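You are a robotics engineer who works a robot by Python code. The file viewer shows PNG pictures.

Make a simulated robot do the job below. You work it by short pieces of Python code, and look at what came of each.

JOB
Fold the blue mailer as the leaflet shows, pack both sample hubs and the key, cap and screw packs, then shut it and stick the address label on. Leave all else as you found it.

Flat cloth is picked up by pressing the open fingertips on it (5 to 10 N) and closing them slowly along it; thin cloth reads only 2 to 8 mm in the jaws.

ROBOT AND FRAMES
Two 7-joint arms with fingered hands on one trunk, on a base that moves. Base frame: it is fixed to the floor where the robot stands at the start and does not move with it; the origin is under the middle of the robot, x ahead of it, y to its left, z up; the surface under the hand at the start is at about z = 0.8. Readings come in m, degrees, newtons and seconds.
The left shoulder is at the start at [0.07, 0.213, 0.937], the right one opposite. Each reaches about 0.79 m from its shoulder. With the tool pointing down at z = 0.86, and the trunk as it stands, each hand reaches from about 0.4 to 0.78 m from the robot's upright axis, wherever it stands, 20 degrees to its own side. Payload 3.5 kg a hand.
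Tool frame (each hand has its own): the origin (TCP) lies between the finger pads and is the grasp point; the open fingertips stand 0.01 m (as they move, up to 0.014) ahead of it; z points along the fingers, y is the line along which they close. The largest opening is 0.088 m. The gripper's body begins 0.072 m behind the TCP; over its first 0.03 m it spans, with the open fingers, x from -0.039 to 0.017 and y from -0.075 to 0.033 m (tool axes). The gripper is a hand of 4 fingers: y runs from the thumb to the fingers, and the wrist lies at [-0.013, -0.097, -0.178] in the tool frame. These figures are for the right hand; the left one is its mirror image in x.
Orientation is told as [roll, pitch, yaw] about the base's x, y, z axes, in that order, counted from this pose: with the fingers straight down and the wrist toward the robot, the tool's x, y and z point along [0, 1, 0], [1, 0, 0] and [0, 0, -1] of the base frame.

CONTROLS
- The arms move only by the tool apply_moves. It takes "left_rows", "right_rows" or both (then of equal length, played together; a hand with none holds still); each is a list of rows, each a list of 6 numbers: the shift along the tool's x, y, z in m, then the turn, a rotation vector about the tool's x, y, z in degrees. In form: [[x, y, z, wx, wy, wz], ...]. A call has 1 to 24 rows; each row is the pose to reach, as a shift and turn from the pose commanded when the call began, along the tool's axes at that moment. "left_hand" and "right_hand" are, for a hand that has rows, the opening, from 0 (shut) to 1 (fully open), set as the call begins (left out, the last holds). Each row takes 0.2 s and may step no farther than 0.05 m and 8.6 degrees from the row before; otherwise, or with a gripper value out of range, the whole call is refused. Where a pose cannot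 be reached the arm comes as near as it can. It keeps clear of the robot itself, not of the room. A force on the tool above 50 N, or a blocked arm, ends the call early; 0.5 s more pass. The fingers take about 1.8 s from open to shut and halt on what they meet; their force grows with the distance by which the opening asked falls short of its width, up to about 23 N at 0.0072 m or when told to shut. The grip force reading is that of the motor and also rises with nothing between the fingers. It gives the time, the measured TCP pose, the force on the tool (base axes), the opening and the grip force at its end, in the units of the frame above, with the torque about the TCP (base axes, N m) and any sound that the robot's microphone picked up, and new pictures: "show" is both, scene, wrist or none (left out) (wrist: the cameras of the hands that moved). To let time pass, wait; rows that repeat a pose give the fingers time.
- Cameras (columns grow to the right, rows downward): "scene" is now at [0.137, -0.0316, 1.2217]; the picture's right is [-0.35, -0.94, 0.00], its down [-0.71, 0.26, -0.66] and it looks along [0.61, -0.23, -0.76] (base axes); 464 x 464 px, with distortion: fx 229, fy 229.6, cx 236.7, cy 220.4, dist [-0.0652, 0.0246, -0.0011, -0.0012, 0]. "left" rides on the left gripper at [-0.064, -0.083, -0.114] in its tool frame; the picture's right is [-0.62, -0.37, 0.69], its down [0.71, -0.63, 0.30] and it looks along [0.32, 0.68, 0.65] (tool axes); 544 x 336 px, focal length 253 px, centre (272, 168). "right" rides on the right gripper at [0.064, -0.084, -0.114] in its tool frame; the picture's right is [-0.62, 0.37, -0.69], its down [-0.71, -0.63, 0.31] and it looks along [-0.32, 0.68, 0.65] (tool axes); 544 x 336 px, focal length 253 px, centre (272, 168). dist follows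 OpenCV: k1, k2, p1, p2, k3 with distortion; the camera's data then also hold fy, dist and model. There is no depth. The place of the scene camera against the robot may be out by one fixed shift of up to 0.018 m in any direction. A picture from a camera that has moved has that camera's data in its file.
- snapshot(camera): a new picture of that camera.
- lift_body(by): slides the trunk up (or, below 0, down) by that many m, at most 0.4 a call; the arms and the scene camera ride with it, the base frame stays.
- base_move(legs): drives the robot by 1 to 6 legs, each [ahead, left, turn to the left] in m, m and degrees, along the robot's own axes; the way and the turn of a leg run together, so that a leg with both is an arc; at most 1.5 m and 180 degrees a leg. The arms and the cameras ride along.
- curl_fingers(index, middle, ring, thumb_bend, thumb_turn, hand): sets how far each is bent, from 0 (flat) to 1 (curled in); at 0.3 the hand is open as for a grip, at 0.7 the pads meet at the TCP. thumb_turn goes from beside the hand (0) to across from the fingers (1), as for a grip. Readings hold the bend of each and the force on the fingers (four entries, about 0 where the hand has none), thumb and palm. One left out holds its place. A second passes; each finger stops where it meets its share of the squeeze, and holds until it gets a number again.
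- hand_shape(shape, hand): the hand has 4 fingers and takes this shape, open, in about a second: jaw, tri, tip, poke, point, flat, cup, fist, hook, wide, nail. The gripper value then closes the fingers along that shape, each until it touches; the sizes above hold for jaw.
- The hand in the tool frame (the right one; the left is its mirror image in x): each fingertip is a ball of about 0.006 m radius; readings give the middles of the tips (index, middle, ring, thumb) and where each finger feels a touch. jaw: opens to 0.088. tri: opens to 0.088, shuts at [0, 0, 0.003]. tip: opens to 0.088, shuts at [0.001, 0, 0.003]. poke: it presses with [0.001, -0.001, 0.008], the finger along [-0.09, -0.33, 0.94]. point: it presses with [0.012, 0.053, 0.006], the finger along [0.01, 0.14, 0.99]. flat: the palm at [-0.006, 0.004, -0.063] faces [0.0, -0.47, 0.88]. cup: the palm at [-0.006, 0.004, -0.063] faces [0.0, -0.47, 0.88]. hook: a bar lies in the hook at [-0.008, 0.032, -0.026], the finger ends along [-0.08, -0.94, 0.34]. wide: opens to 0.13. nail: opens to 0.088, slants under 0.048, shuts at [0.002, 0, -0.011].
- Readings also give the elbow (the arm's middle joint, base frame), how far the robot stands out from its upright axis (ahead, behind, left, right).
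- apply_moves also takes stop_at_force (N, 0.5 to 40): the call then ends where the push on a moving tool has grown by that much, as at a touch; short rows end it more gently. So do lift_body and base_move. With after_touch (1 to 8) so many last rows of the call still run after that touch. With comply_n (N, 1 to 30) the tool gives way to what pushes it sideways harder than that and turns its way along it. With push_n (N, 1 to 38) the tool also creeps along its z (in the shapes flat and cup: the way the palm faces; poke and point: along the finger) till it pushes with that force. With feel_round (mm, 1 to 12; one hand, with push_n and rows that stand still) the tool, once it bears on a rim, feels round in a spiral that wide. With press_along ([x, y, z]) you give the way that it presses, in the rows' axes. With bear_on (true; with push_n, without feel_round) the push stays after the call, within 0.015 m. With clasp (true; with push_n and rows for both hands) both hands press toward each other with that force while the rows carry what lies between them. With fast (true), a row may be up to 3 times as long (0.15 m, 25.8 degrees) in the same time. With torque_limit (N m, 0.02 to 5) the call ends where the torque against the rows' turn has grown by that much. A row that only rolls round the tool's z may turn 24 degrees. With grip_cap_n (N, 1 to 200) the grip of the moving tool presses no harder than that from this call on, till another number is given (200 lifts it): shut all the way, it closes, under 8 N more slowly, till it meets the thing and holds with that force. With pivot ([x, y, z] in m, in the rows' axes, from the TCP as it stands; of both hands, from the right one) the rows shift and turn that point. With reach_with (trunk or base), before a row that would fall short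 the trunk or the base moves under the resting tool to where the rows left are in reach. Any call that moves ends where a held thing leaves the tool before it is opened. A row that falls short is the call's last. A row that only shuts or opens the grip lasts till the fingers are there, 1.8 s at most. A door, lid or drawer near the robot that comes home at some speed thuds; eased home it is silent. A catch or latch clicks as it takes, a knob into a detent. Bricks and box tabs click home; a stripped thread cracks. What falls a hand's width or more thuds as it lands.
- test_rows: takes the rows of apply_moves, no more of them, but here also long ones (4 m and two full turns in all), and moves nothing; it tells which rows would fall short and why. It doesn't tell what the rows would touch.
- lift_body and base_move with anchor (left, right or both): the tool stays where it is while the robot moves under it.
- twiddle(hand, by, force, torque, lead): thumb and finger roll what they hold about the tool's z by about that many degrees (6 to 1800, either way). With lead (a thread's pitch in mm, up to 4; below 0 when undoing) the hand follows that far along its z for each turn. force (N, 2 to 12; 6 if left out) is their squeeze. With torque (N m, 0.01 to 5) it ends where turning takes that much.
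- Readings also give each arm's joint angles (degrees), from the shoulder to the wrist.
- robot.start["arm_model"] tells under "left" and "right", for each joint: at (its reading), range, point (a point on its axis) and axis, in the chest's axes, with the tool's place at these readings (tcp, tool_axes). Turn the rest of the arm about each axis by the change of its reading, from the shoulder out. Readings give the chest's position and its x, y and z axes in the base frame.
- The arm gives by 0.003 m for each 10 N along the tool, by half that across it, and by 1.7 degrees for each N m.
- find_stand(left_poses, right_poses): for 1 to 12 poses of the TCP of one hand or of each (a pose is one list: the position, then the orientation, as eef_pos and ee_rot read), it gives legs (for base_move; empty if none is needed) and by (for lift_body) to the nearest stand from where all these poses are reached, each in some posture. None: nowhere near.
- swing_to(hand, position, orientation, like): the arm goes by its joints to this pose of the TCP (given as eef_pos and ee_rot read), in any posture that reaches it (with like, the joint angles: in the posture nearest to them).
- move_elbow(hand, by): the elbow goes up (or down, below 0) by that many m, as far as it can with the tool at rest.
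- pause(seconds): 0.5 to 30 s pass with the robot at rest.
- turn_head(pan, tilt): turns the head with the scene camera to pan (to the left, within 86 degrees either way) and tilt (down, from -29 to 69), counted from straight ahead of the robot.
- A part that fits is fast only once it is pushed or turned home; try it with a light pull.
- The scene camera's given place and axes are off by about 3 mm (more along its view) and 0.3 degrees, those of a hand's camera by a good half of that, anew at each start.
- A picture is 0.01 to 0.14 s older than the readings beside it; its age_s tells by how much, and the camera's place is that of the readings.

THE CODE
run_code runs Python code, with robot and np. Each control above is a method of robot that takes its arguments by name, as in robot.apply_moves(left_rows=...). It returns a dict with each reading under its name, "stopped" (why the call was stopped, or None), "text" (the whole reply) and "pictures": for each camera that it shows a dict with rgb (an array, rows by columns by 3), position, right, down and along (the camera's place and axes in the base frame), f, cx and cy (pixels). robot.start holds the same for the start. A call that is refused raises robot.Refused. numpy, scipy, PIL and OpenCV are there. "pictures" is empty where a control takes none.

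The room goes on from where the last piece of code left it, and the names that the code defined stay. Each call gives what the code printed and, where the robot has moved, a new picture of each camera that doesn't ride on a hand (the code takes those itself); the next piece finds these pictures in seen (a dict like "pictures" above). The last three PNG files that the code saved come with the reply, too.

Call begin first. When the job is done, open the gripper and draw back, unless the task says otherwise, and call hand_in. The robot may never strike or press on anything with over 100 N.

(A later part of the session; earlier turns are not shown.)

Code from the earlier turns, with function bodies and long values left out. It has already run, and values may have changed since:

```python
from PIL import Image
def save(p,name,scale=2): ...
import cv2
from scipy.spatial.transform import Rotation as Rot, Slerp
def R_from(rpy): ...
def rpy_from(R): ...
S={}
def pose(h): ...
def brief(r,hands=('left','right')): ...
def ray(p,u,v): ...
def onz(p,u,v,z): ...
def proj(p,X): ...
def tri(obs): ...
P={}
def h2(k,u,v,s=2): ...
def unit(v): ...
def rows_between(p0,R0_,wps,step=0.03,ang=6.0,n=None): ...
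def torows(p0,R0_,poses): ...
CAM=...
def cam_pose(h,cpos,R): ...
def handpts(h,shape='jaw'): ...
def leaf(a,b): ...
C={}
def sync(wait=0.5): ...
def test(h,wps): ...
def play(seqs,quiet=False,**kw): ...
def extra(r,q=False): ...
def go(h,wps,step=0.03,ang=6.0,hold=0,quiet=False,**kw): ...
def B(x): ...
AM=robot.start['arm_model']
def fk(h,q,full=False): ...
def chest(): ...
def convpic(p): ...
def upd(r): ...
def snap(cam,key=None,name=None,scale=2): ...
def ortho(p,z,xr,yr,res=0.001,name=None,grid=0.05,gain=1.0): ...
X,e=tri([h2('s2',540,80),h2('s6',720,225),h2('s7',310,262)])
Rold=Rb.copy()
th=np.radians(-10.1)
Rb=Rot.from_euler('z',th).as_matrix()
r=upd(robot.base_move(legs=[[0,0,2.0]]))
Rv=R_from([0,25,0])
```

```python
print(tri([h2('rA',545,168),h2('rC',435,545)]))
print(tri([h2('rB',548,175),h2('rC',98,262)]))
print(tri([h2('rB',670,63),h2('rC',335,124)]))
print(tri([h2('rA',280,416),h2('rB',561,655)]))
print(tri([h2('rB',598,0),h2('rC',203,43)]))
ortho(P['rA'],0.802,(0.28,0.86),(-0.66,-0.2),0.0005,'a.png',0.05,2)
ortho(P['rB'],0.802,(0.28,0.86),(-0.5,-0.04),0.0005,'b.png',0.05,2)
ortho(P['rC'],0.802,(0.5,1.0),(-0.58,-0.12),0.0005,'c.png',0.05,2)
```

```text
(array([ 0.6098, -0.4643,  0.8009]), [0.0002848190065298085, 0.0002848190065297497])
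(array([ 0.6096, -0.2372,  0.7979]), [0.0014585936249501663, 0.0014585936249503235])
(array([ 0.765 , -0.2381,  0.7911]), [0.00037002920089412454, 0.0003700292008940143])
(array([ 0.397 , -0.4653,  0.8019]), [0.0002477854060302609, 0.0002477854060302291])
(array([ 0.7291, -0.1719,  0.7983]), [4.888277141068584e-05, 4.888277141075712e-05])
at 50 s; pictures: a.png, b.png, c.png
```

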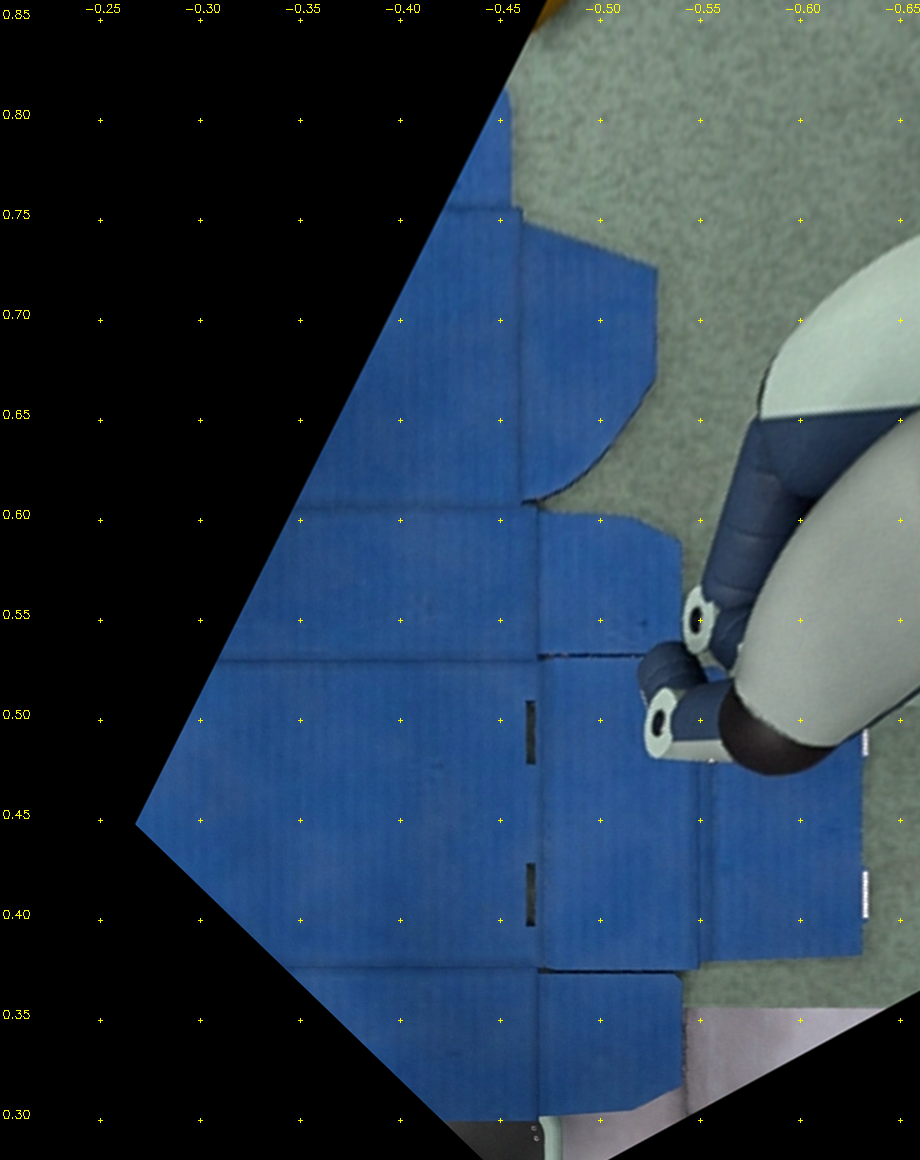

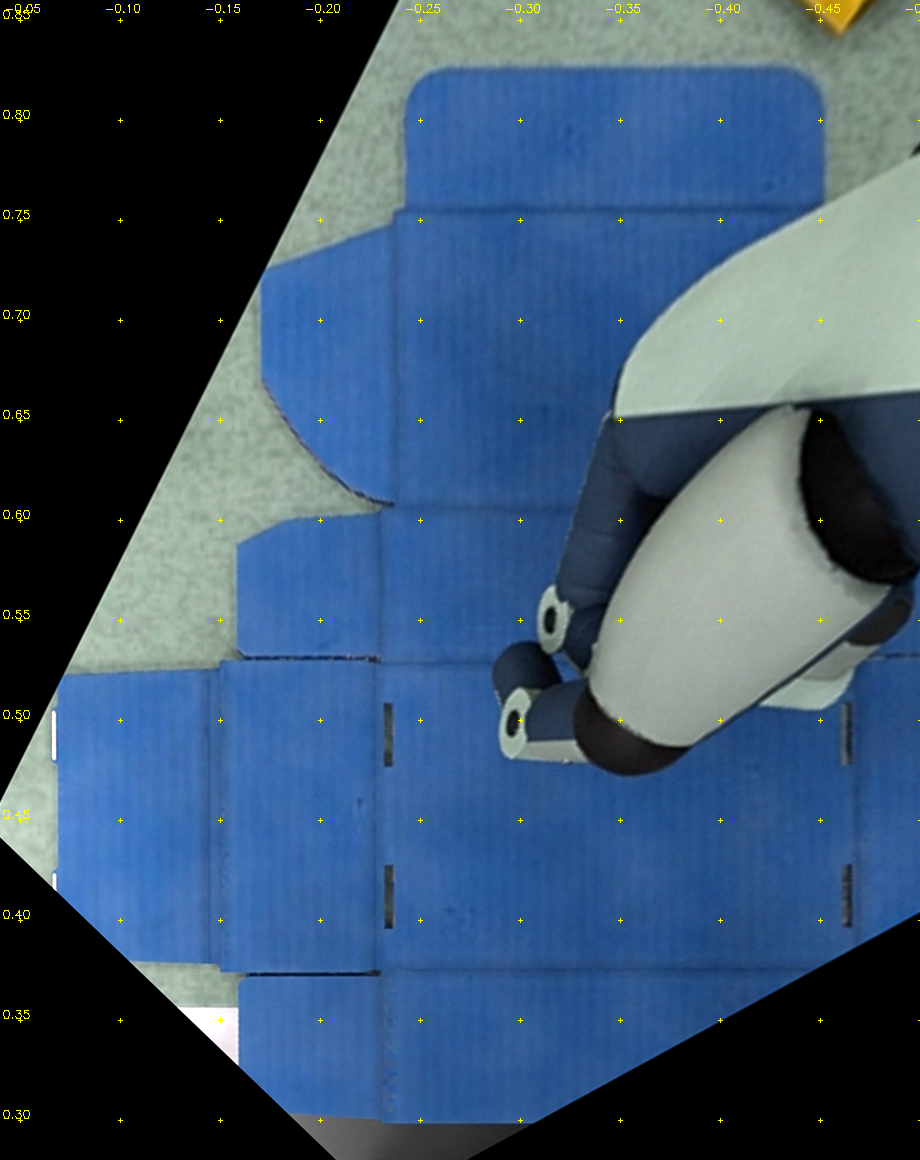

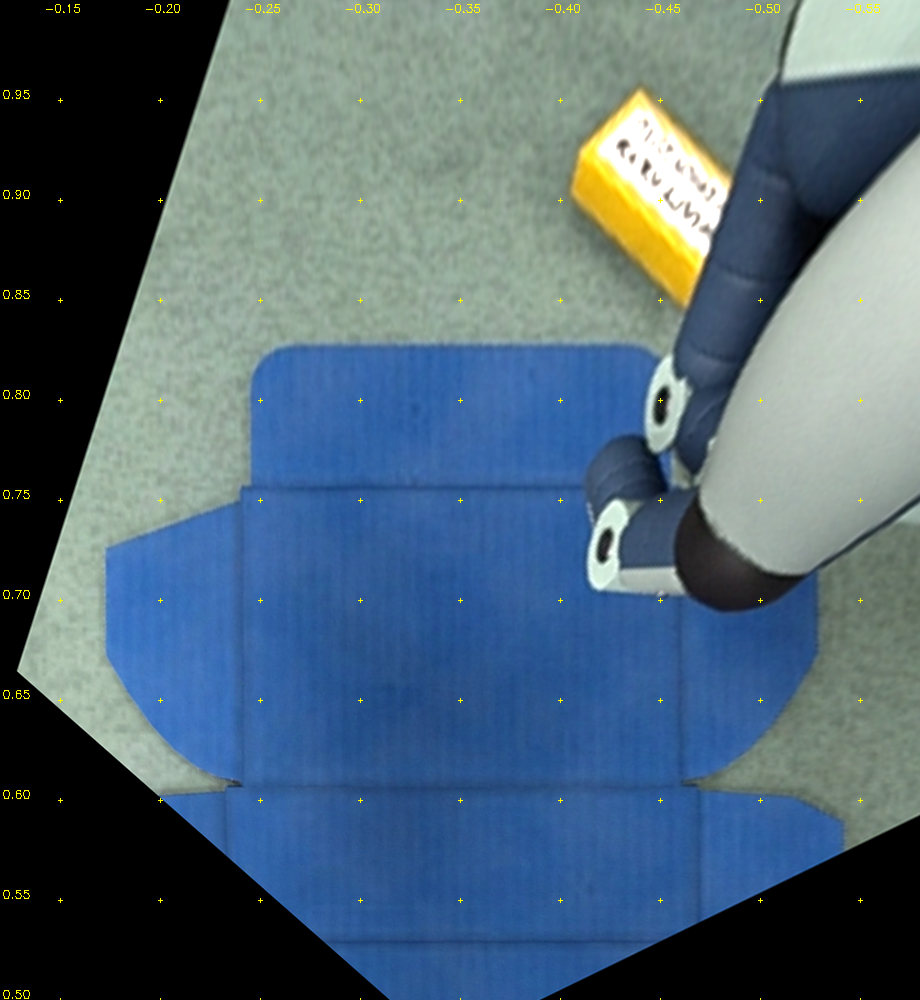

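```python
Rv=R_from([0,-10,65]); tp=np.array([0.72,-0.13,1.0])
print(Rv@CAM['right'][1][:,2], tp+Rv@CAM['right'][0])
print(test('right',[(np.array([0.65,-0.28,1.0]),R_from([0,0,30])),(tp,Rv)]))
Rv=R_from([0,-20,60]); tp=np.array([0.72,-0.14,1.02])
print(Rv@CAM['right'][1][:,2], tp+Rv@CAM['right'][0])
print(test('right',[(np.array([0.65,-0.28,1.0]),R_from([0,0,30])),(tp,Rv)]))
```

```text
[ 0.6255  0.575  -0.5274] [ 0.6176 -0.193   1.0975]
right hand would fall short: row 2 (row 2: the arm is stretched; short by 0.101 m and 22.0 degrees; no clear posture reaches the last pose from here; it does with the base 0.2 m ahead and 0.0 to the left; with reach_with the robot looks for a place from which the rows are in reach)
right fingertips at the last pose, as now bent (base frame): [[0.673, -0.261, 1.046], [0.682, -0.27, 1.047], [0.691, -0.28, 1.051], [0.677, -0.234, 1.018]]
[ 0.713   0.5873 -0.383 ] [ 0.6048 -0.2071  1.0985]
right hand would fall short: row 2 (row 2: the arm is stretched; short by 0.075 m and 16.0 degrees; no clear posture reaches the last pose from here; it does with the base 0.2 m ahead and 0.0 to the left; with reach_with the robot looks for a place from which the rows are in reach)
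right fingertips at the last pose, as now bent (base frame): [[0.666, -0.276, 1.064], [0.674, -0.286, 1.064], [0.682, -0.297, 1.067], [0.675, -0.246, 1.04]]
at 50 s; pictures: scene
```

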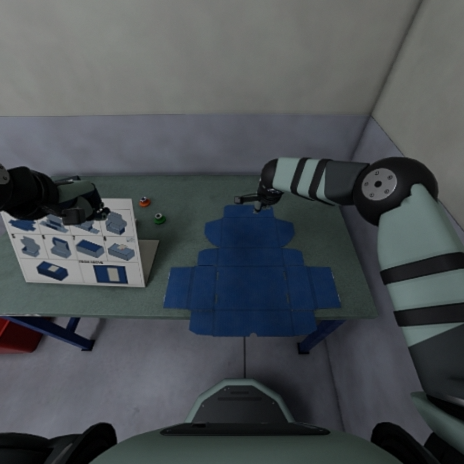

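```python
go('right',(np.array([0.48,-0.52,1.05]),R_from([0,0,0])))
Rv=R_from([0,-10,35]); tp=np.array([0.74,-0.04,1.13])
print(Rv@CAM['left'][1][:,2], tp+Rv@CAM['left'][0])
t=test('left',[(np.array([0.6,-0.08,1.2]),R_from([0,0,20])),(tp,Rv)]);print(t)
if 'every row' in t:
    go('left',[(np.array([0.6,-0.08,1.2]),R_from([0,0,20])),(tp,Rv)],hold=3); snap('left','lD','a.png',3)
```

```text
t=51.8 stop=None
 right p=[ 0.4779 -0.5207  1.0501] rot=[0.  0.3 0.3] F=[0.9  0.06 0.2 ] gap=0.0 gf=0.1 err=[-2.1 -0.7  0.1] 0.4
[ 0.4588  0.7185 -0.5227] [ 0.6927 -0.1513  1.2286]
every row is in reach
left fingertips at the last pose, as now bent (base frame): [[0.711, -0.178, 1.177], [0.705, -0.167, 1.177], [0.697, -0.157, 1.181], [0.74, -0.178, 1.149]]
t=55.5 stop=None
 left p=[ 0.7434 -0.0403  1.1313] rot=[-0.  -9.8 34.8] F=[0.52 0.5  0.6 ] gap=0.0 gf=0.1 err=[ 3.4 -0.3  1.3] 0.3
at 56 s; pictures: scene, a.png
```

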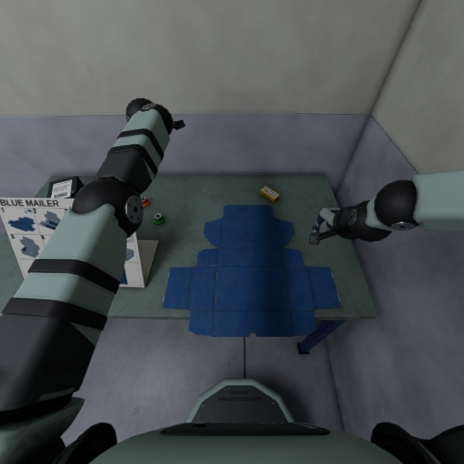

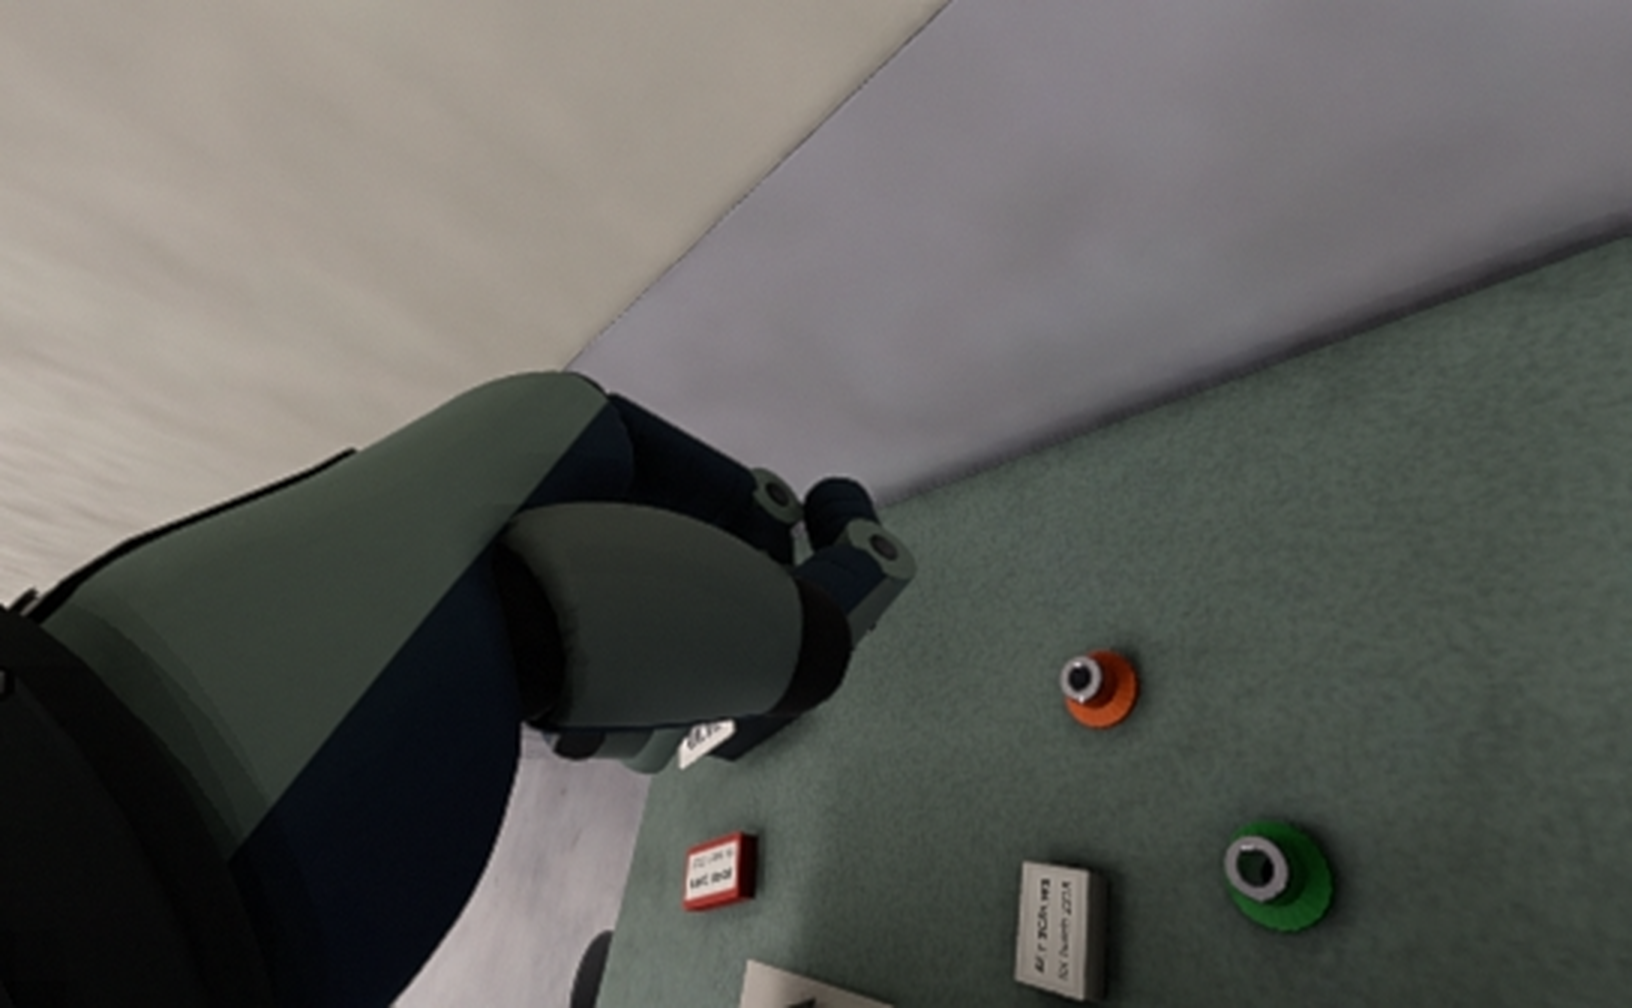

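```python
Rv=R_from([0,-10,75]); tp=np.array([0.70,0.05,1.16])
print(Rv@CAM['left'][1][:,2], tp+Rv@CAM['left'][0])
t=test('left',[(tp,Rv)]);print(t)
if 'every row' in t:
    go('left',[(tp,Rv)],hold=3); snap('left','lE','a.png',3)
ortho(P['lD'],0.82,(0.55,1.08),(-0.1,0.7),0.0008,'b.png',0.05,1.5)
```

```text
[-0.1104  0.8453 -0.5227] [ 0.7354 -0.0657  1.2586]
left hand would fall short: row 1 (row 1: the arm is stretched; short by 0.02 m and 8.0 degrees; no clear posture reaches the last pose from here; it does with the base 0.1 m ahead and 0.0 to the left; it does with the tool turned by [10.0, -28.0, -4.0] degrees about the base axes; with reach_with the robot looks for a place from which the rows are in reach)
left fingertips at the last pose, as now bent (base frame): [[0.695, -0.086, 1.207], [0.684, -0.082, 1.207], [0.671, -0.079, 1.211], [0.718, -0.068, 1.179]]
at 56 s; pictures: scene, b.png
```

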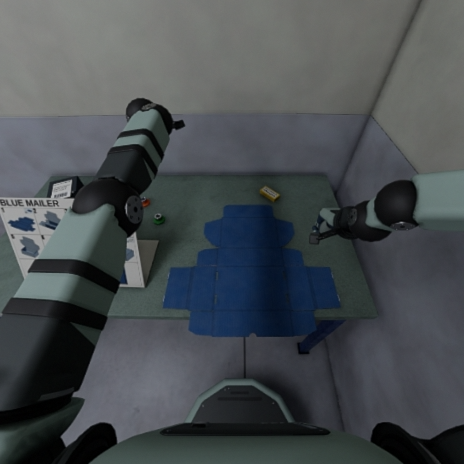

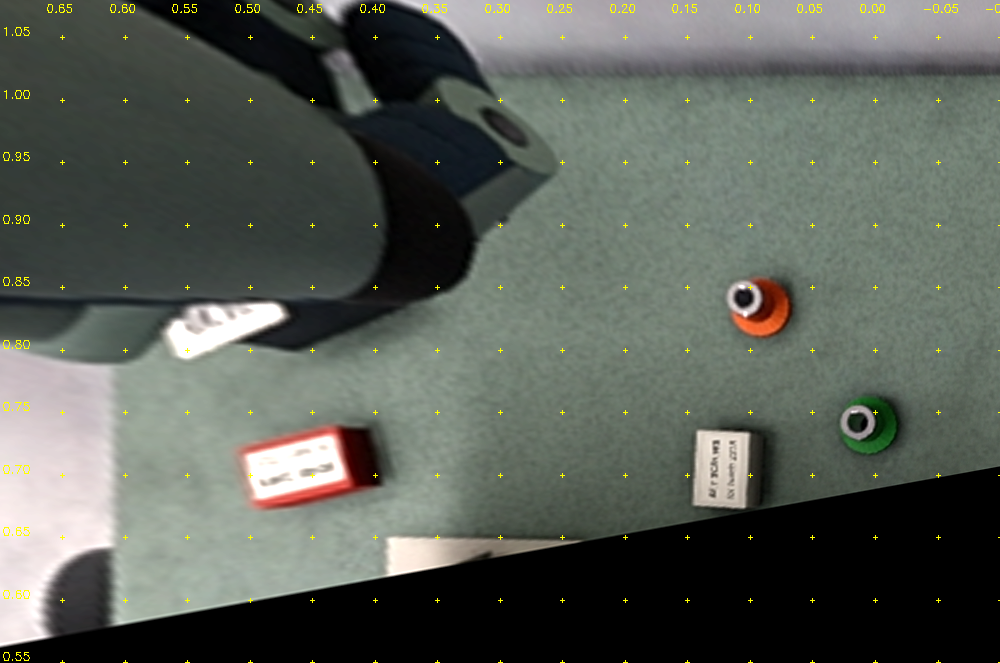

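```python
go('left',[(np.array([0.55,-0.08,1.2]),R_from([0,0,10])),(np.array([0.40,-0.05,1.2]),R_from([0,0,0]))])
Rv=Rot.from_euler('y',25,degrees=True).as_matrix()@R_from([0,0,90])
Rv=Rot.from_euler('x',30,degrees=True).as_matrix()@R_from([0,0,90])
tp=np.array([0.40,-0.28,1.33])
t=test('right',[(np.array([0.45,-0.45,1.2]),R_from([0,0,45])),(tp,Rv)]);print(t)
```

```text
t=59.5 stop=None
 left p=[ 0.3991 -0.0495  1.2007] rot=[-0.2 -0.1 -0. ] F=[-0.25  0.26  1.  ] gap=0.0 gf=0.1 err=[-0.9  0.5  0.7] 0.2
every row is in reach
right fingertips at the last pose, as now bent (base frame): [[0.334, -0.372, 1.37], [0.345, -0.376, 1.37], [0.357, -0.382, 1.372], [0.327, -0.338, 1.351]]
at 59 s; pictures: scene
```

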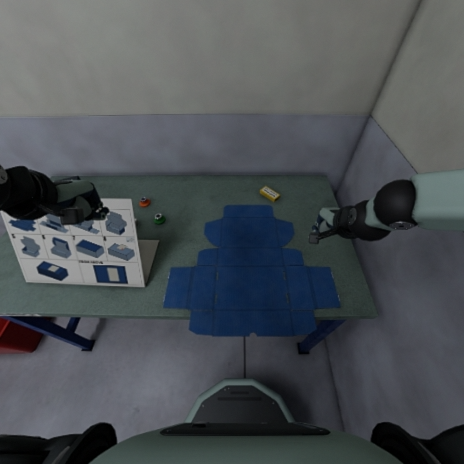

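```python
r=upd(robot.base_move(legs=[[-0.03,0.085,0]])); sync(); print(S['chest position'])
cy=S['chest position'][1]
tp=np.array([0.36,cy+0.04,1.35])
go('right',[(np.array([0.42,cy-0.13,1.2]),R_from([0,0,45])),(tp,Rv)],hold=3); print(S['right_elbow'],S['right_joint angles'])
r=upd(robot.turn_head(pan=0,tilt=25))
ims=[];HS={}
for sh in ('jaw','tip','nail','poke','point','flat','hook','tri'):
    r=upd(robot.hand_shape(shape=sh,hand='right')); r=upd(robot.pause(seconds=0.5)); print(sh,r['right_bend'],r['right_fingertips'])
    p=snap('scene','hs_'+sh)
    u,v=proj(p,pose('right')[0])[0].astype(int)
    ims.append(cv2.resize(np.clip(p['rgb'][max(0,v-170):v+60,u-90:u+140]*1.5,0,255).astype(np.uint8),(460,460),interpolation=cv2.INTER_CUBIC))
Image.fromarray(np.vstack([np.hstack(ims[:4]),np.hstack(ims[4:])])).save('a.png')
```

```text
[-0.0381 -0.2322  1.2388]
t=65.9 stop=None
 right p=[ 0.3612 -0.1911  1.3516] rot=[  0.2 -30.   90.1] F=[-0.97  0.33  0.1 ] gap=0.0 gf=0.0 err=[1.2 1.1 1.6] 0.3
[ 0.19 -0.6   1.44] [143.5, 36.0, 62.2, 102.3, -4.1, -40.3, -54.0]
jaw [0.31, 0.3, 0.3, 0.36, 0.98] [[0.0046, 0.0482, 0.0026], [-0.0088, 0.0498, 0.0033], [-0.0232, 0.05, 0.0009], [0.0007, -0.0498, 0.0009]]
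tip [0.3, 0.93, 0.95, 0.36, 0.98] [[0.0004, 0.0491, 0.0024], [-0.008, -0.0035, -0.0387], [-0.0209, -0.0066, -0.047], [0.0007, -0.0498, 0.0009]]
nail [0.3, 0.93, 0.95, 0.36, 0.98] [[0.0004, 0.0491, 0.0024], [-0.008, -0.0035, -0.0387], [-0.0209, -0.0066, -0.047], [0.0007, -0.0498, 0.0009]]
poke [0.71, 0.93, 0.95, 1.0, 0.99] [[0.0022, 0.0006, 0.0018], [-0.0071, -0.0027, -0.0394], [-0.0206, -0.0054, -0.0458], [0.0058, -0.0032, -0.0326]]
point [0.29, 1.0, 1.0, 1.0, 0.86] [[0.012, 0.0499, 0.0023], [-0.0079, -0.006, -0.0481], [-0.0207, -0.0086, -0.0531], [0.0153, 0.0264, -0.0231]]
flat [0.03, 0.01, 0.01, 0.32, 0.01] [[0.0093, 0.0768, -0.0159], [-0.0091, 0.0888, -0.0163], [-0.0263, 0.081, -0.0193], [0.0345, 0.0466, -0.0387]]
hook [0.59, 0.53, 0.58, 0.78, 0.13] [[0.0071, 0.0277, -0.0137], [-0.0093, 0.031, -0.0085], [-0.0234, 0.0252, -0.012], [0.0403, 0.0402, -0.0356]]
tri [0.32, 0.3, 0.95, 0.15, 0.97] [[0.0071, 0.0473, 0.0032], [-0.0067, 0.0493, 0.0036], [-0.0211, -0.0055, -0.0469], [0.0003, -0.0497, 0.0009]]
at 83 s; pictures: scene, a.png
```

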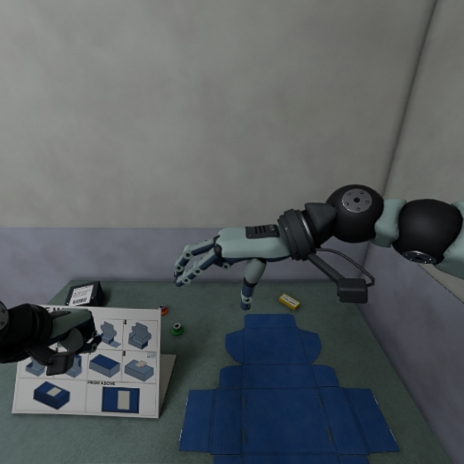

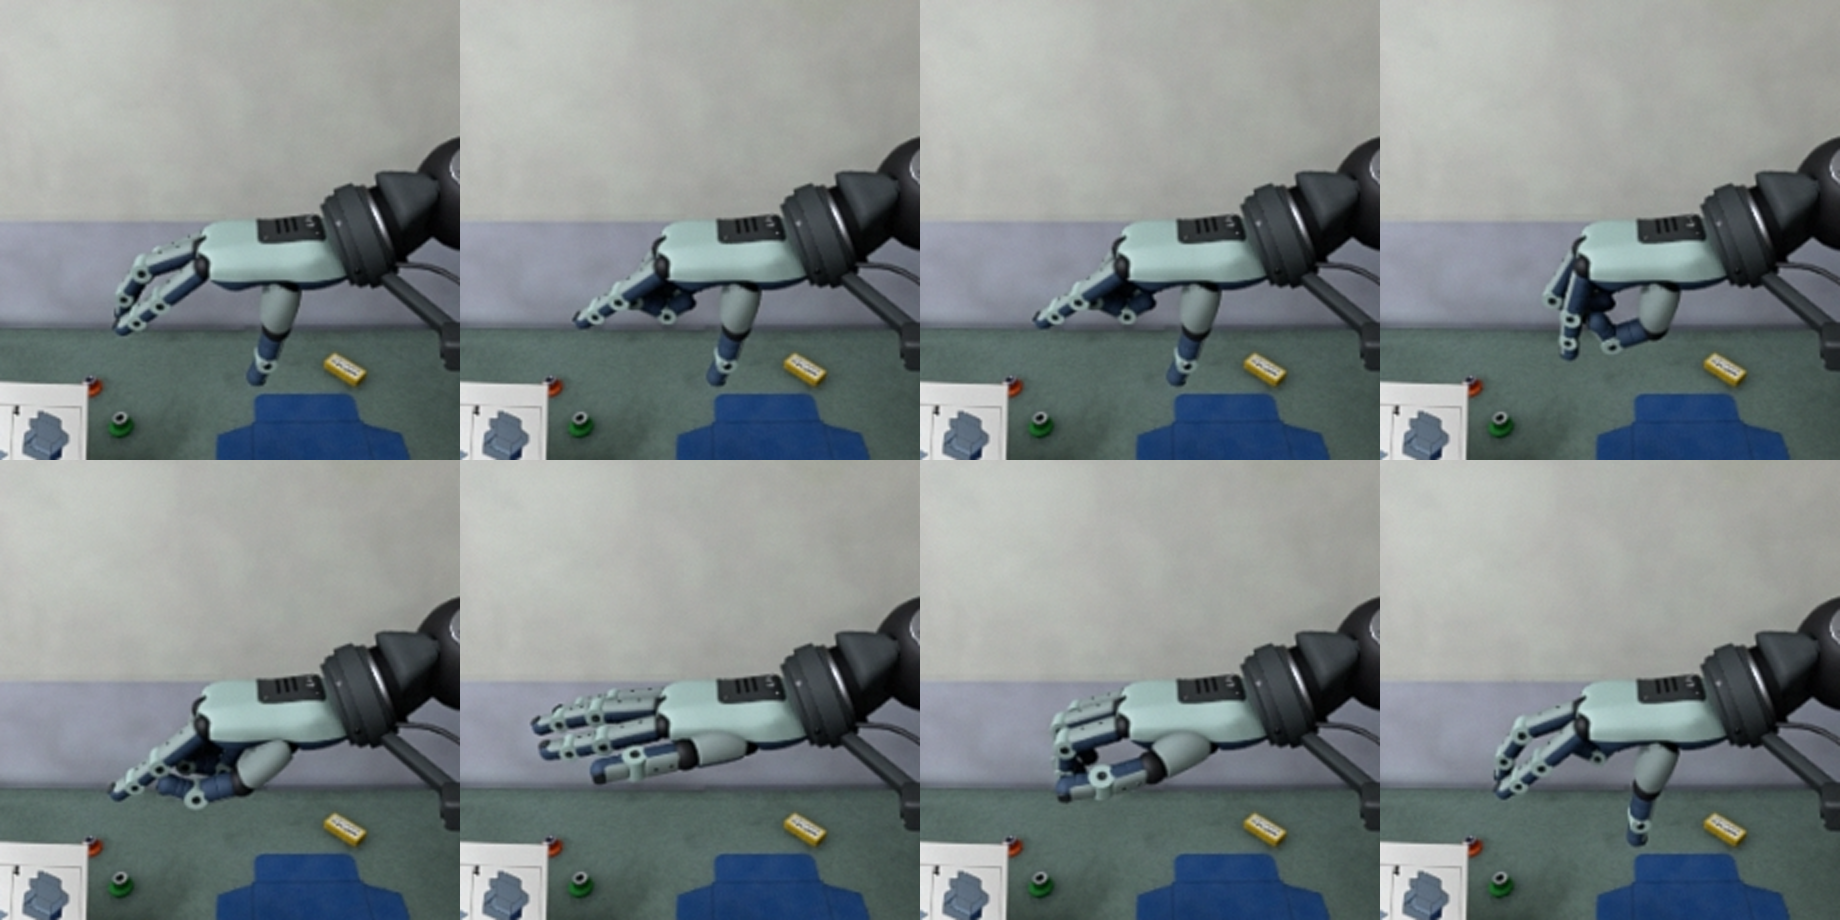

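```python
def planeview(p,o,eu,ev,ur,vr,res,gain=1.5,grid=0.02):
    us=np.arange(ur[0],ur[1],res); vs=np.arange(vr[0],vr[1],res)
    V,U=np.meshgrid(vs,us,indexing='ij')
    pts=o+U.reshape(-1,1)*eu+V.reshape(-1,1)*ev
    uv=proj(p,pts).astype(np.float32).reshape(len(vs),len(us),2)
    im=cv2.remap(p['rgb'],uv[...,0],uv[...,1],cv2.INTER_CUBIC)
    im=np.clip(im.astype(float)*gain,0,255).astype(np.uint8)
    for u in np.arange(np.ceil(ur[0]/grid)*grid,ur[1],grid):
        c=int(round((u-ur[0])/res)); cv2.putText(im,'%d'%round(u*1000),(c-12,12),cv2.FONT_HERSHEY_SIMPLEX,0.38,(255,255,0),1)
        for v in np.arange(np.ceil(vr[0]/grid)*grid,vr[1],grid):
            r_=int(round((v-vr[0])/res)); cv2.drawMarker(im,(c,r_),(255,255,0),cv2.MARKER_CROSS,5,1)
    for v in np.arange(np.ceil(vr[0]/grid)*grid,vr[1],grid):
        r_=int(round((v-vr[0])/res)); cv2.putText(im,'%d'%round(v*1000),(2,r_+4),cv2.FONT_HERSHEY_SIMPLEX,0.38,(255,255,0),1)
    return im
# calibrate scene offset with blank features
snap('scene','s8')
p0,Rr=pose('right')
a=planeview(P['hs_jaw'],p0,Rr[:,1],Rr[:,2],(-0.18,0.11),(-0.24,0.04),0.0004)
b=planeview(P['hs_point'],p0+Rr[:,0]*0.01,Rr[:,1],Rr[:,2],(-0.18,0.11),(-0.24,0.04),0.0004)
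Image.fromarray(np.hstack([a,b])).save('a.png')
r=upd(robot.turn_head(pan=-12,tilt=55)); P['s9']=r['pictures']['scene']
ortho(P['s9'],0.802,(0.28,0.86),(-0.66,-0.04),0.0006,'b.png',0.05,2)
pass
```

```text
at 85 s; pictures: scene, a.png, b.png
```

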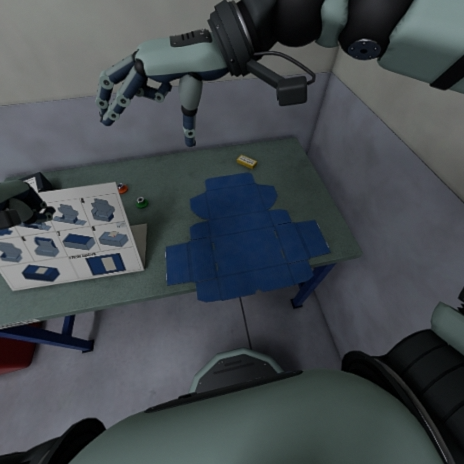

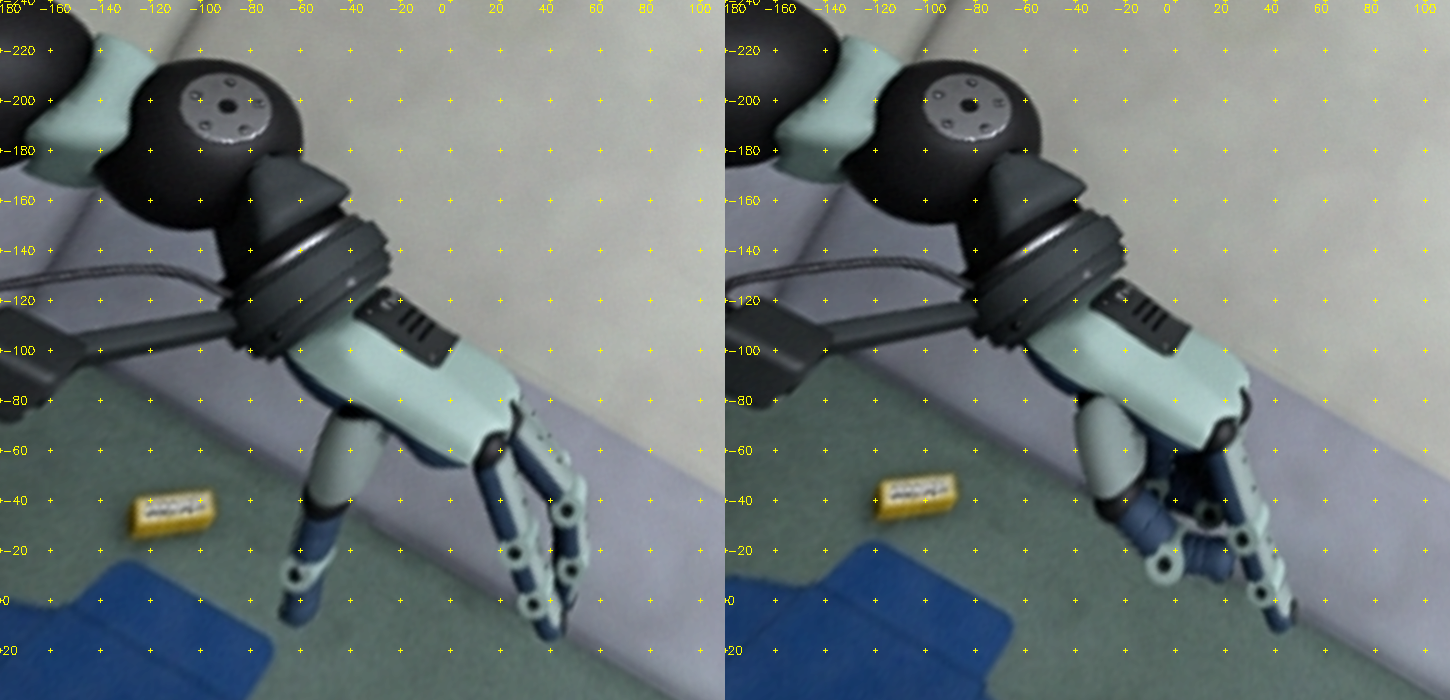

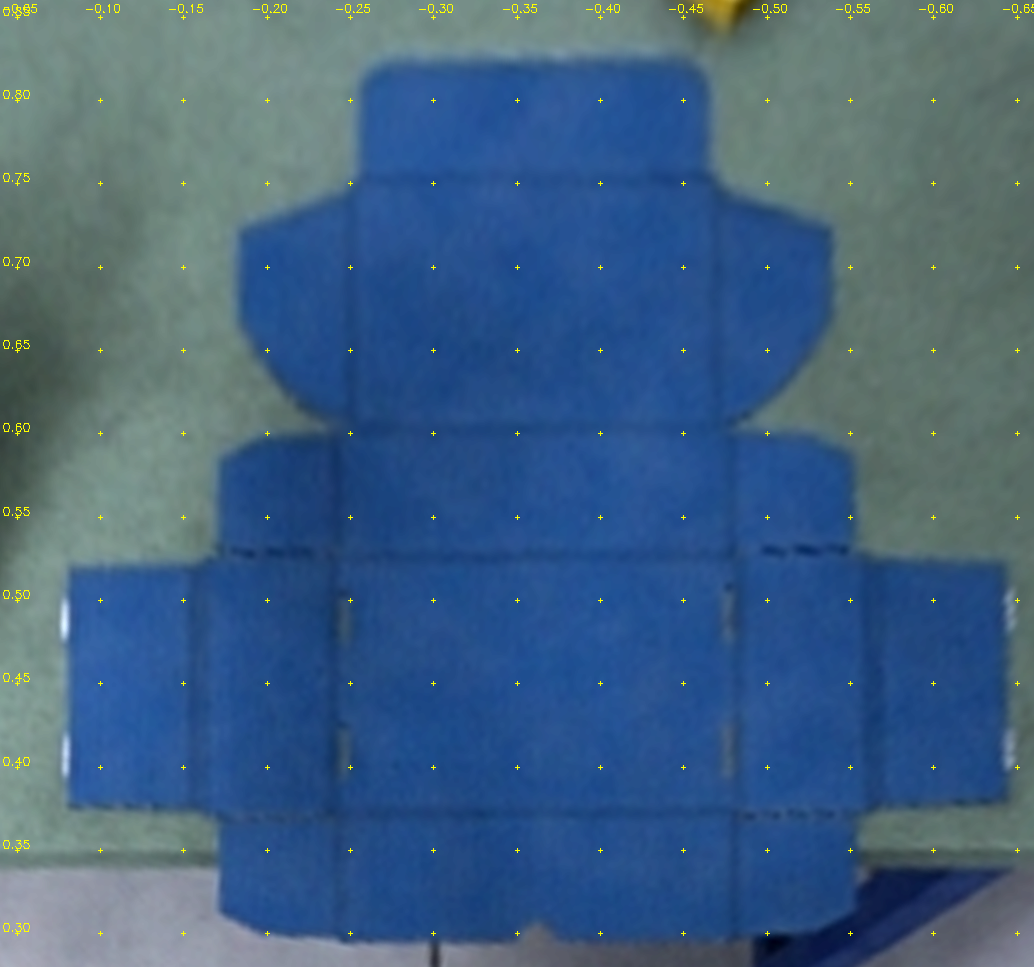

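```python
SOFF=np.array([0.003,0.0118,0.0])
def convpic(p):
    if p.get('conv'): return p
    q=dict(p)
    for k in('position','right','down','along'): q[k]=Rb.T@np.array(p[k])
    if 'dist' in q: q['position']=q['position']+SOFF
    q['conv']=True
    return q
for k in P:
    if 'dist' in P[k]: P[k]['position']=P[k]['position']+SOFF
def T4(R=np.eye(3),p=(0,0,0)):
    T=np.eye(4);T[:3,:3]=R;T[:3,3]=p;return T
def Rx(a): return Rot.from_euler('x',a,degrees=True).as_matrix()
def Ry(a): return Rot.from_euler('y',a,degrees=True).as_matrix()
def Rz(a): return Rot.from_euler('z',a,degrees=True).as_matrix()
# panel frame: x away from hinge, y along hinge, z = inside face normal
def rect(l,w): return [(0,-w),(l,-w),(l,w),(0,w)]
def ear(s): return [(0,s*0.003),(0.072,s*0.003),(0.072,s*0.061),(0.047,s*0.072),(0,s*0.074)]
def dust(s): return [(x,s*y) for x,y in[(0,0.002),(0.012,0.004),(0.028,0.013),(0.043,0.027),(0.056,0.044),(0.068,0.065),(0.068,0.119),(0,0.143)]]
PAN={'front':('base',(-0.077,0),180,rect(0.077,0.119)),'back':('base',(0.077,0),0,rect(0.077,0.119)),
 'eFL':('front',(0,-0.119),-90,ear(1)),'eFR':('front',(0,0.119),90,ear(-1)),
 'eBL':('back',(0,0.119),90,ear(-1)),'eBR':('back',(0,-0.119),-90,ear(1)),
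 'oL':('base',(0,0.121),90,rect(0.078,0.0775)),'sL':('oL',(0.078,0),0,rect(0.0065,0.074)),'iL':('sL',(0.0065,0),0,[(0,-0.074),(0.075,-0.071),(0.075,0.071),(0,0.074)]),
 'oR':('base',(0,-0.121),-90,rect(0.078,0.0775)),'sR':('oR',(0.078,0),0,rect(0.0065,0.074)),'iR':('sR',(0.0065,0),0,[(0,-0.074),(0.075,-0.071),(0.075,0.071),(0,0.074)]),
 'lid':('back',(0.077,0),0,rect(0.150,0.111)),
 'dL':('lid',(0,0.111),90,dust(-1)),'dR':('lid',(0,-0.111),-90,dust(1)),
 'tuck':('lid',(0.150,0),0,[(0,-0.106),(0.052,-0.105),(0.065,-0.099),(0.071,-0.086),(0.071,0.086),(0.065,0.099),(0.052,0.105),(0,0.106)])}
POLY={k:np.array([(x,y,0) for x,y in v[3]]) for k,v in PAN.items()}
POLY['base']=np.array([(-0.077,-0.121,0),(0.077,-0.121,0),(0.077,0.121,0),(-0.077,0.121,0)])
BX=dict(x=0.453,y=-0.350,z=0.801,yaw=0.0,pitch=0.0,roll=0.0,**{k:0.0 for k in PAN})
def frames(b=None,**ch):
    b=dict(BX if b is None else b,**ch)
    F={'base':T4(Rz(b['yaw'])@Ry(b['pitch'])@Rx(b['roll']),(b['x'],b['y'],b['z']))}
    for k,(par,o,a,_) in PAN.items():
        F[k]=F[par]@T4(Rz(a)@Ry(-b[k]),(o[0],o[1],0))
    return F
def pt(panel,x,y,z=0,b=None,**ch):
    return (frames(b,**ch)[panel]@np.array([x,y,z,1.]))[:3]
def polys(b=None,**ch):
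    F=frames(b,**ch); return {k:POLY[k]@F[k][:3,:3].T+F[k][:3,3] for k in POLY}
def overlay(p,name=None,b=None,scale=3,crop=None,gain=1.8,pts=None,only=None,**ch):
    im=cv2.resize(p['rgb'],None,fx=scale,fy=scale,interpolation=cv2.INTER_CUBIC)
    im=np.clip(im.astype(float)*gain,0,255).astype(np.uint8)
    for k,V in polys(b,**ch).items():
        if only is not None and k not in only: continue
        for i in range(len(V)):
            seg=V[i]+(V[(i+1)%len(V)]-V[i])*np.linspace(0,1,8)[:,None]
            if (((seg-p['position'])@p['along'])<0.02).any(): continue
            uv=(proj(p,seg)+0.5)*scale-0.5
            if np.abs(uv).max()>1e4: continue
            cv2.polylines(im,[np.round(uv*16).astype(np.int32)],False,(255,200,0),1,cv2.LINE_AA,4)
    if pts is not None:
        for uv in (proj(p,pts)+0.5)*scale-0.5: cv2.drawMarker(im,(int(uv[0]),int(uv[1])),(255,0,0),cv2.MARKER_CROSS,10,1)
    if crop: im=im[crop[1]*scale:crop[3]*scale,crop[0]*scale:crop[2]*scale]
    if name: Image.fromarray(im).save(name)
    return im
overlay(P['s9'],'a.png',scale=5,crop=(140,150,360,320))
overlay(P['rB'],'b.png',scale=2)
def ik(h,p,R,q0,ch=None,iters=60,qn=None):
    cp,cR=chest() if ch is None else ch
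    pt_=cR.T@(np.array(p)-cp);Rt=cR.T@R
    rg=np.array(AM[h]['range']);lo=rg[:,0]+2;hi=rg[:,1]-2;q=np.clip(np.array(q0,float),lo,hi)
    for _ in range(iters):
        pp,RR,pts,axs=fk(h,q,True)
        e=np.r_[pt_-pp,0.2*Rot.from_matrix(Rt@RR.T).as_rotvec()]
        if np.linalg.norm(e)<3e-4: break
        J=np.vstack([np.cross(axs,pp-pts).T,0.2*axs.T]); act=np.ones(7,bool)
        for _2 in range(3):
            Ja=J*act; dq=np.degrees(Ja.T@np.linalg.solve(Ja@Ja.T+4e-4*np.eye(6),e))
            bad=((q<=lo+1e-6)&(dq<0))|((q>=hi-1e-6)&(dq>0))
            if not bad.any(): break
            act&=~bad
        m=np.abs(dq).max()
        if m>15: dq*=15/m
        q=np.clip(q+dq,lo,hi)
    return q,np.linalg.norm(e),cp+cR@pts[3]
```

```text
at 85 s; pictures: a.png, b.png
```

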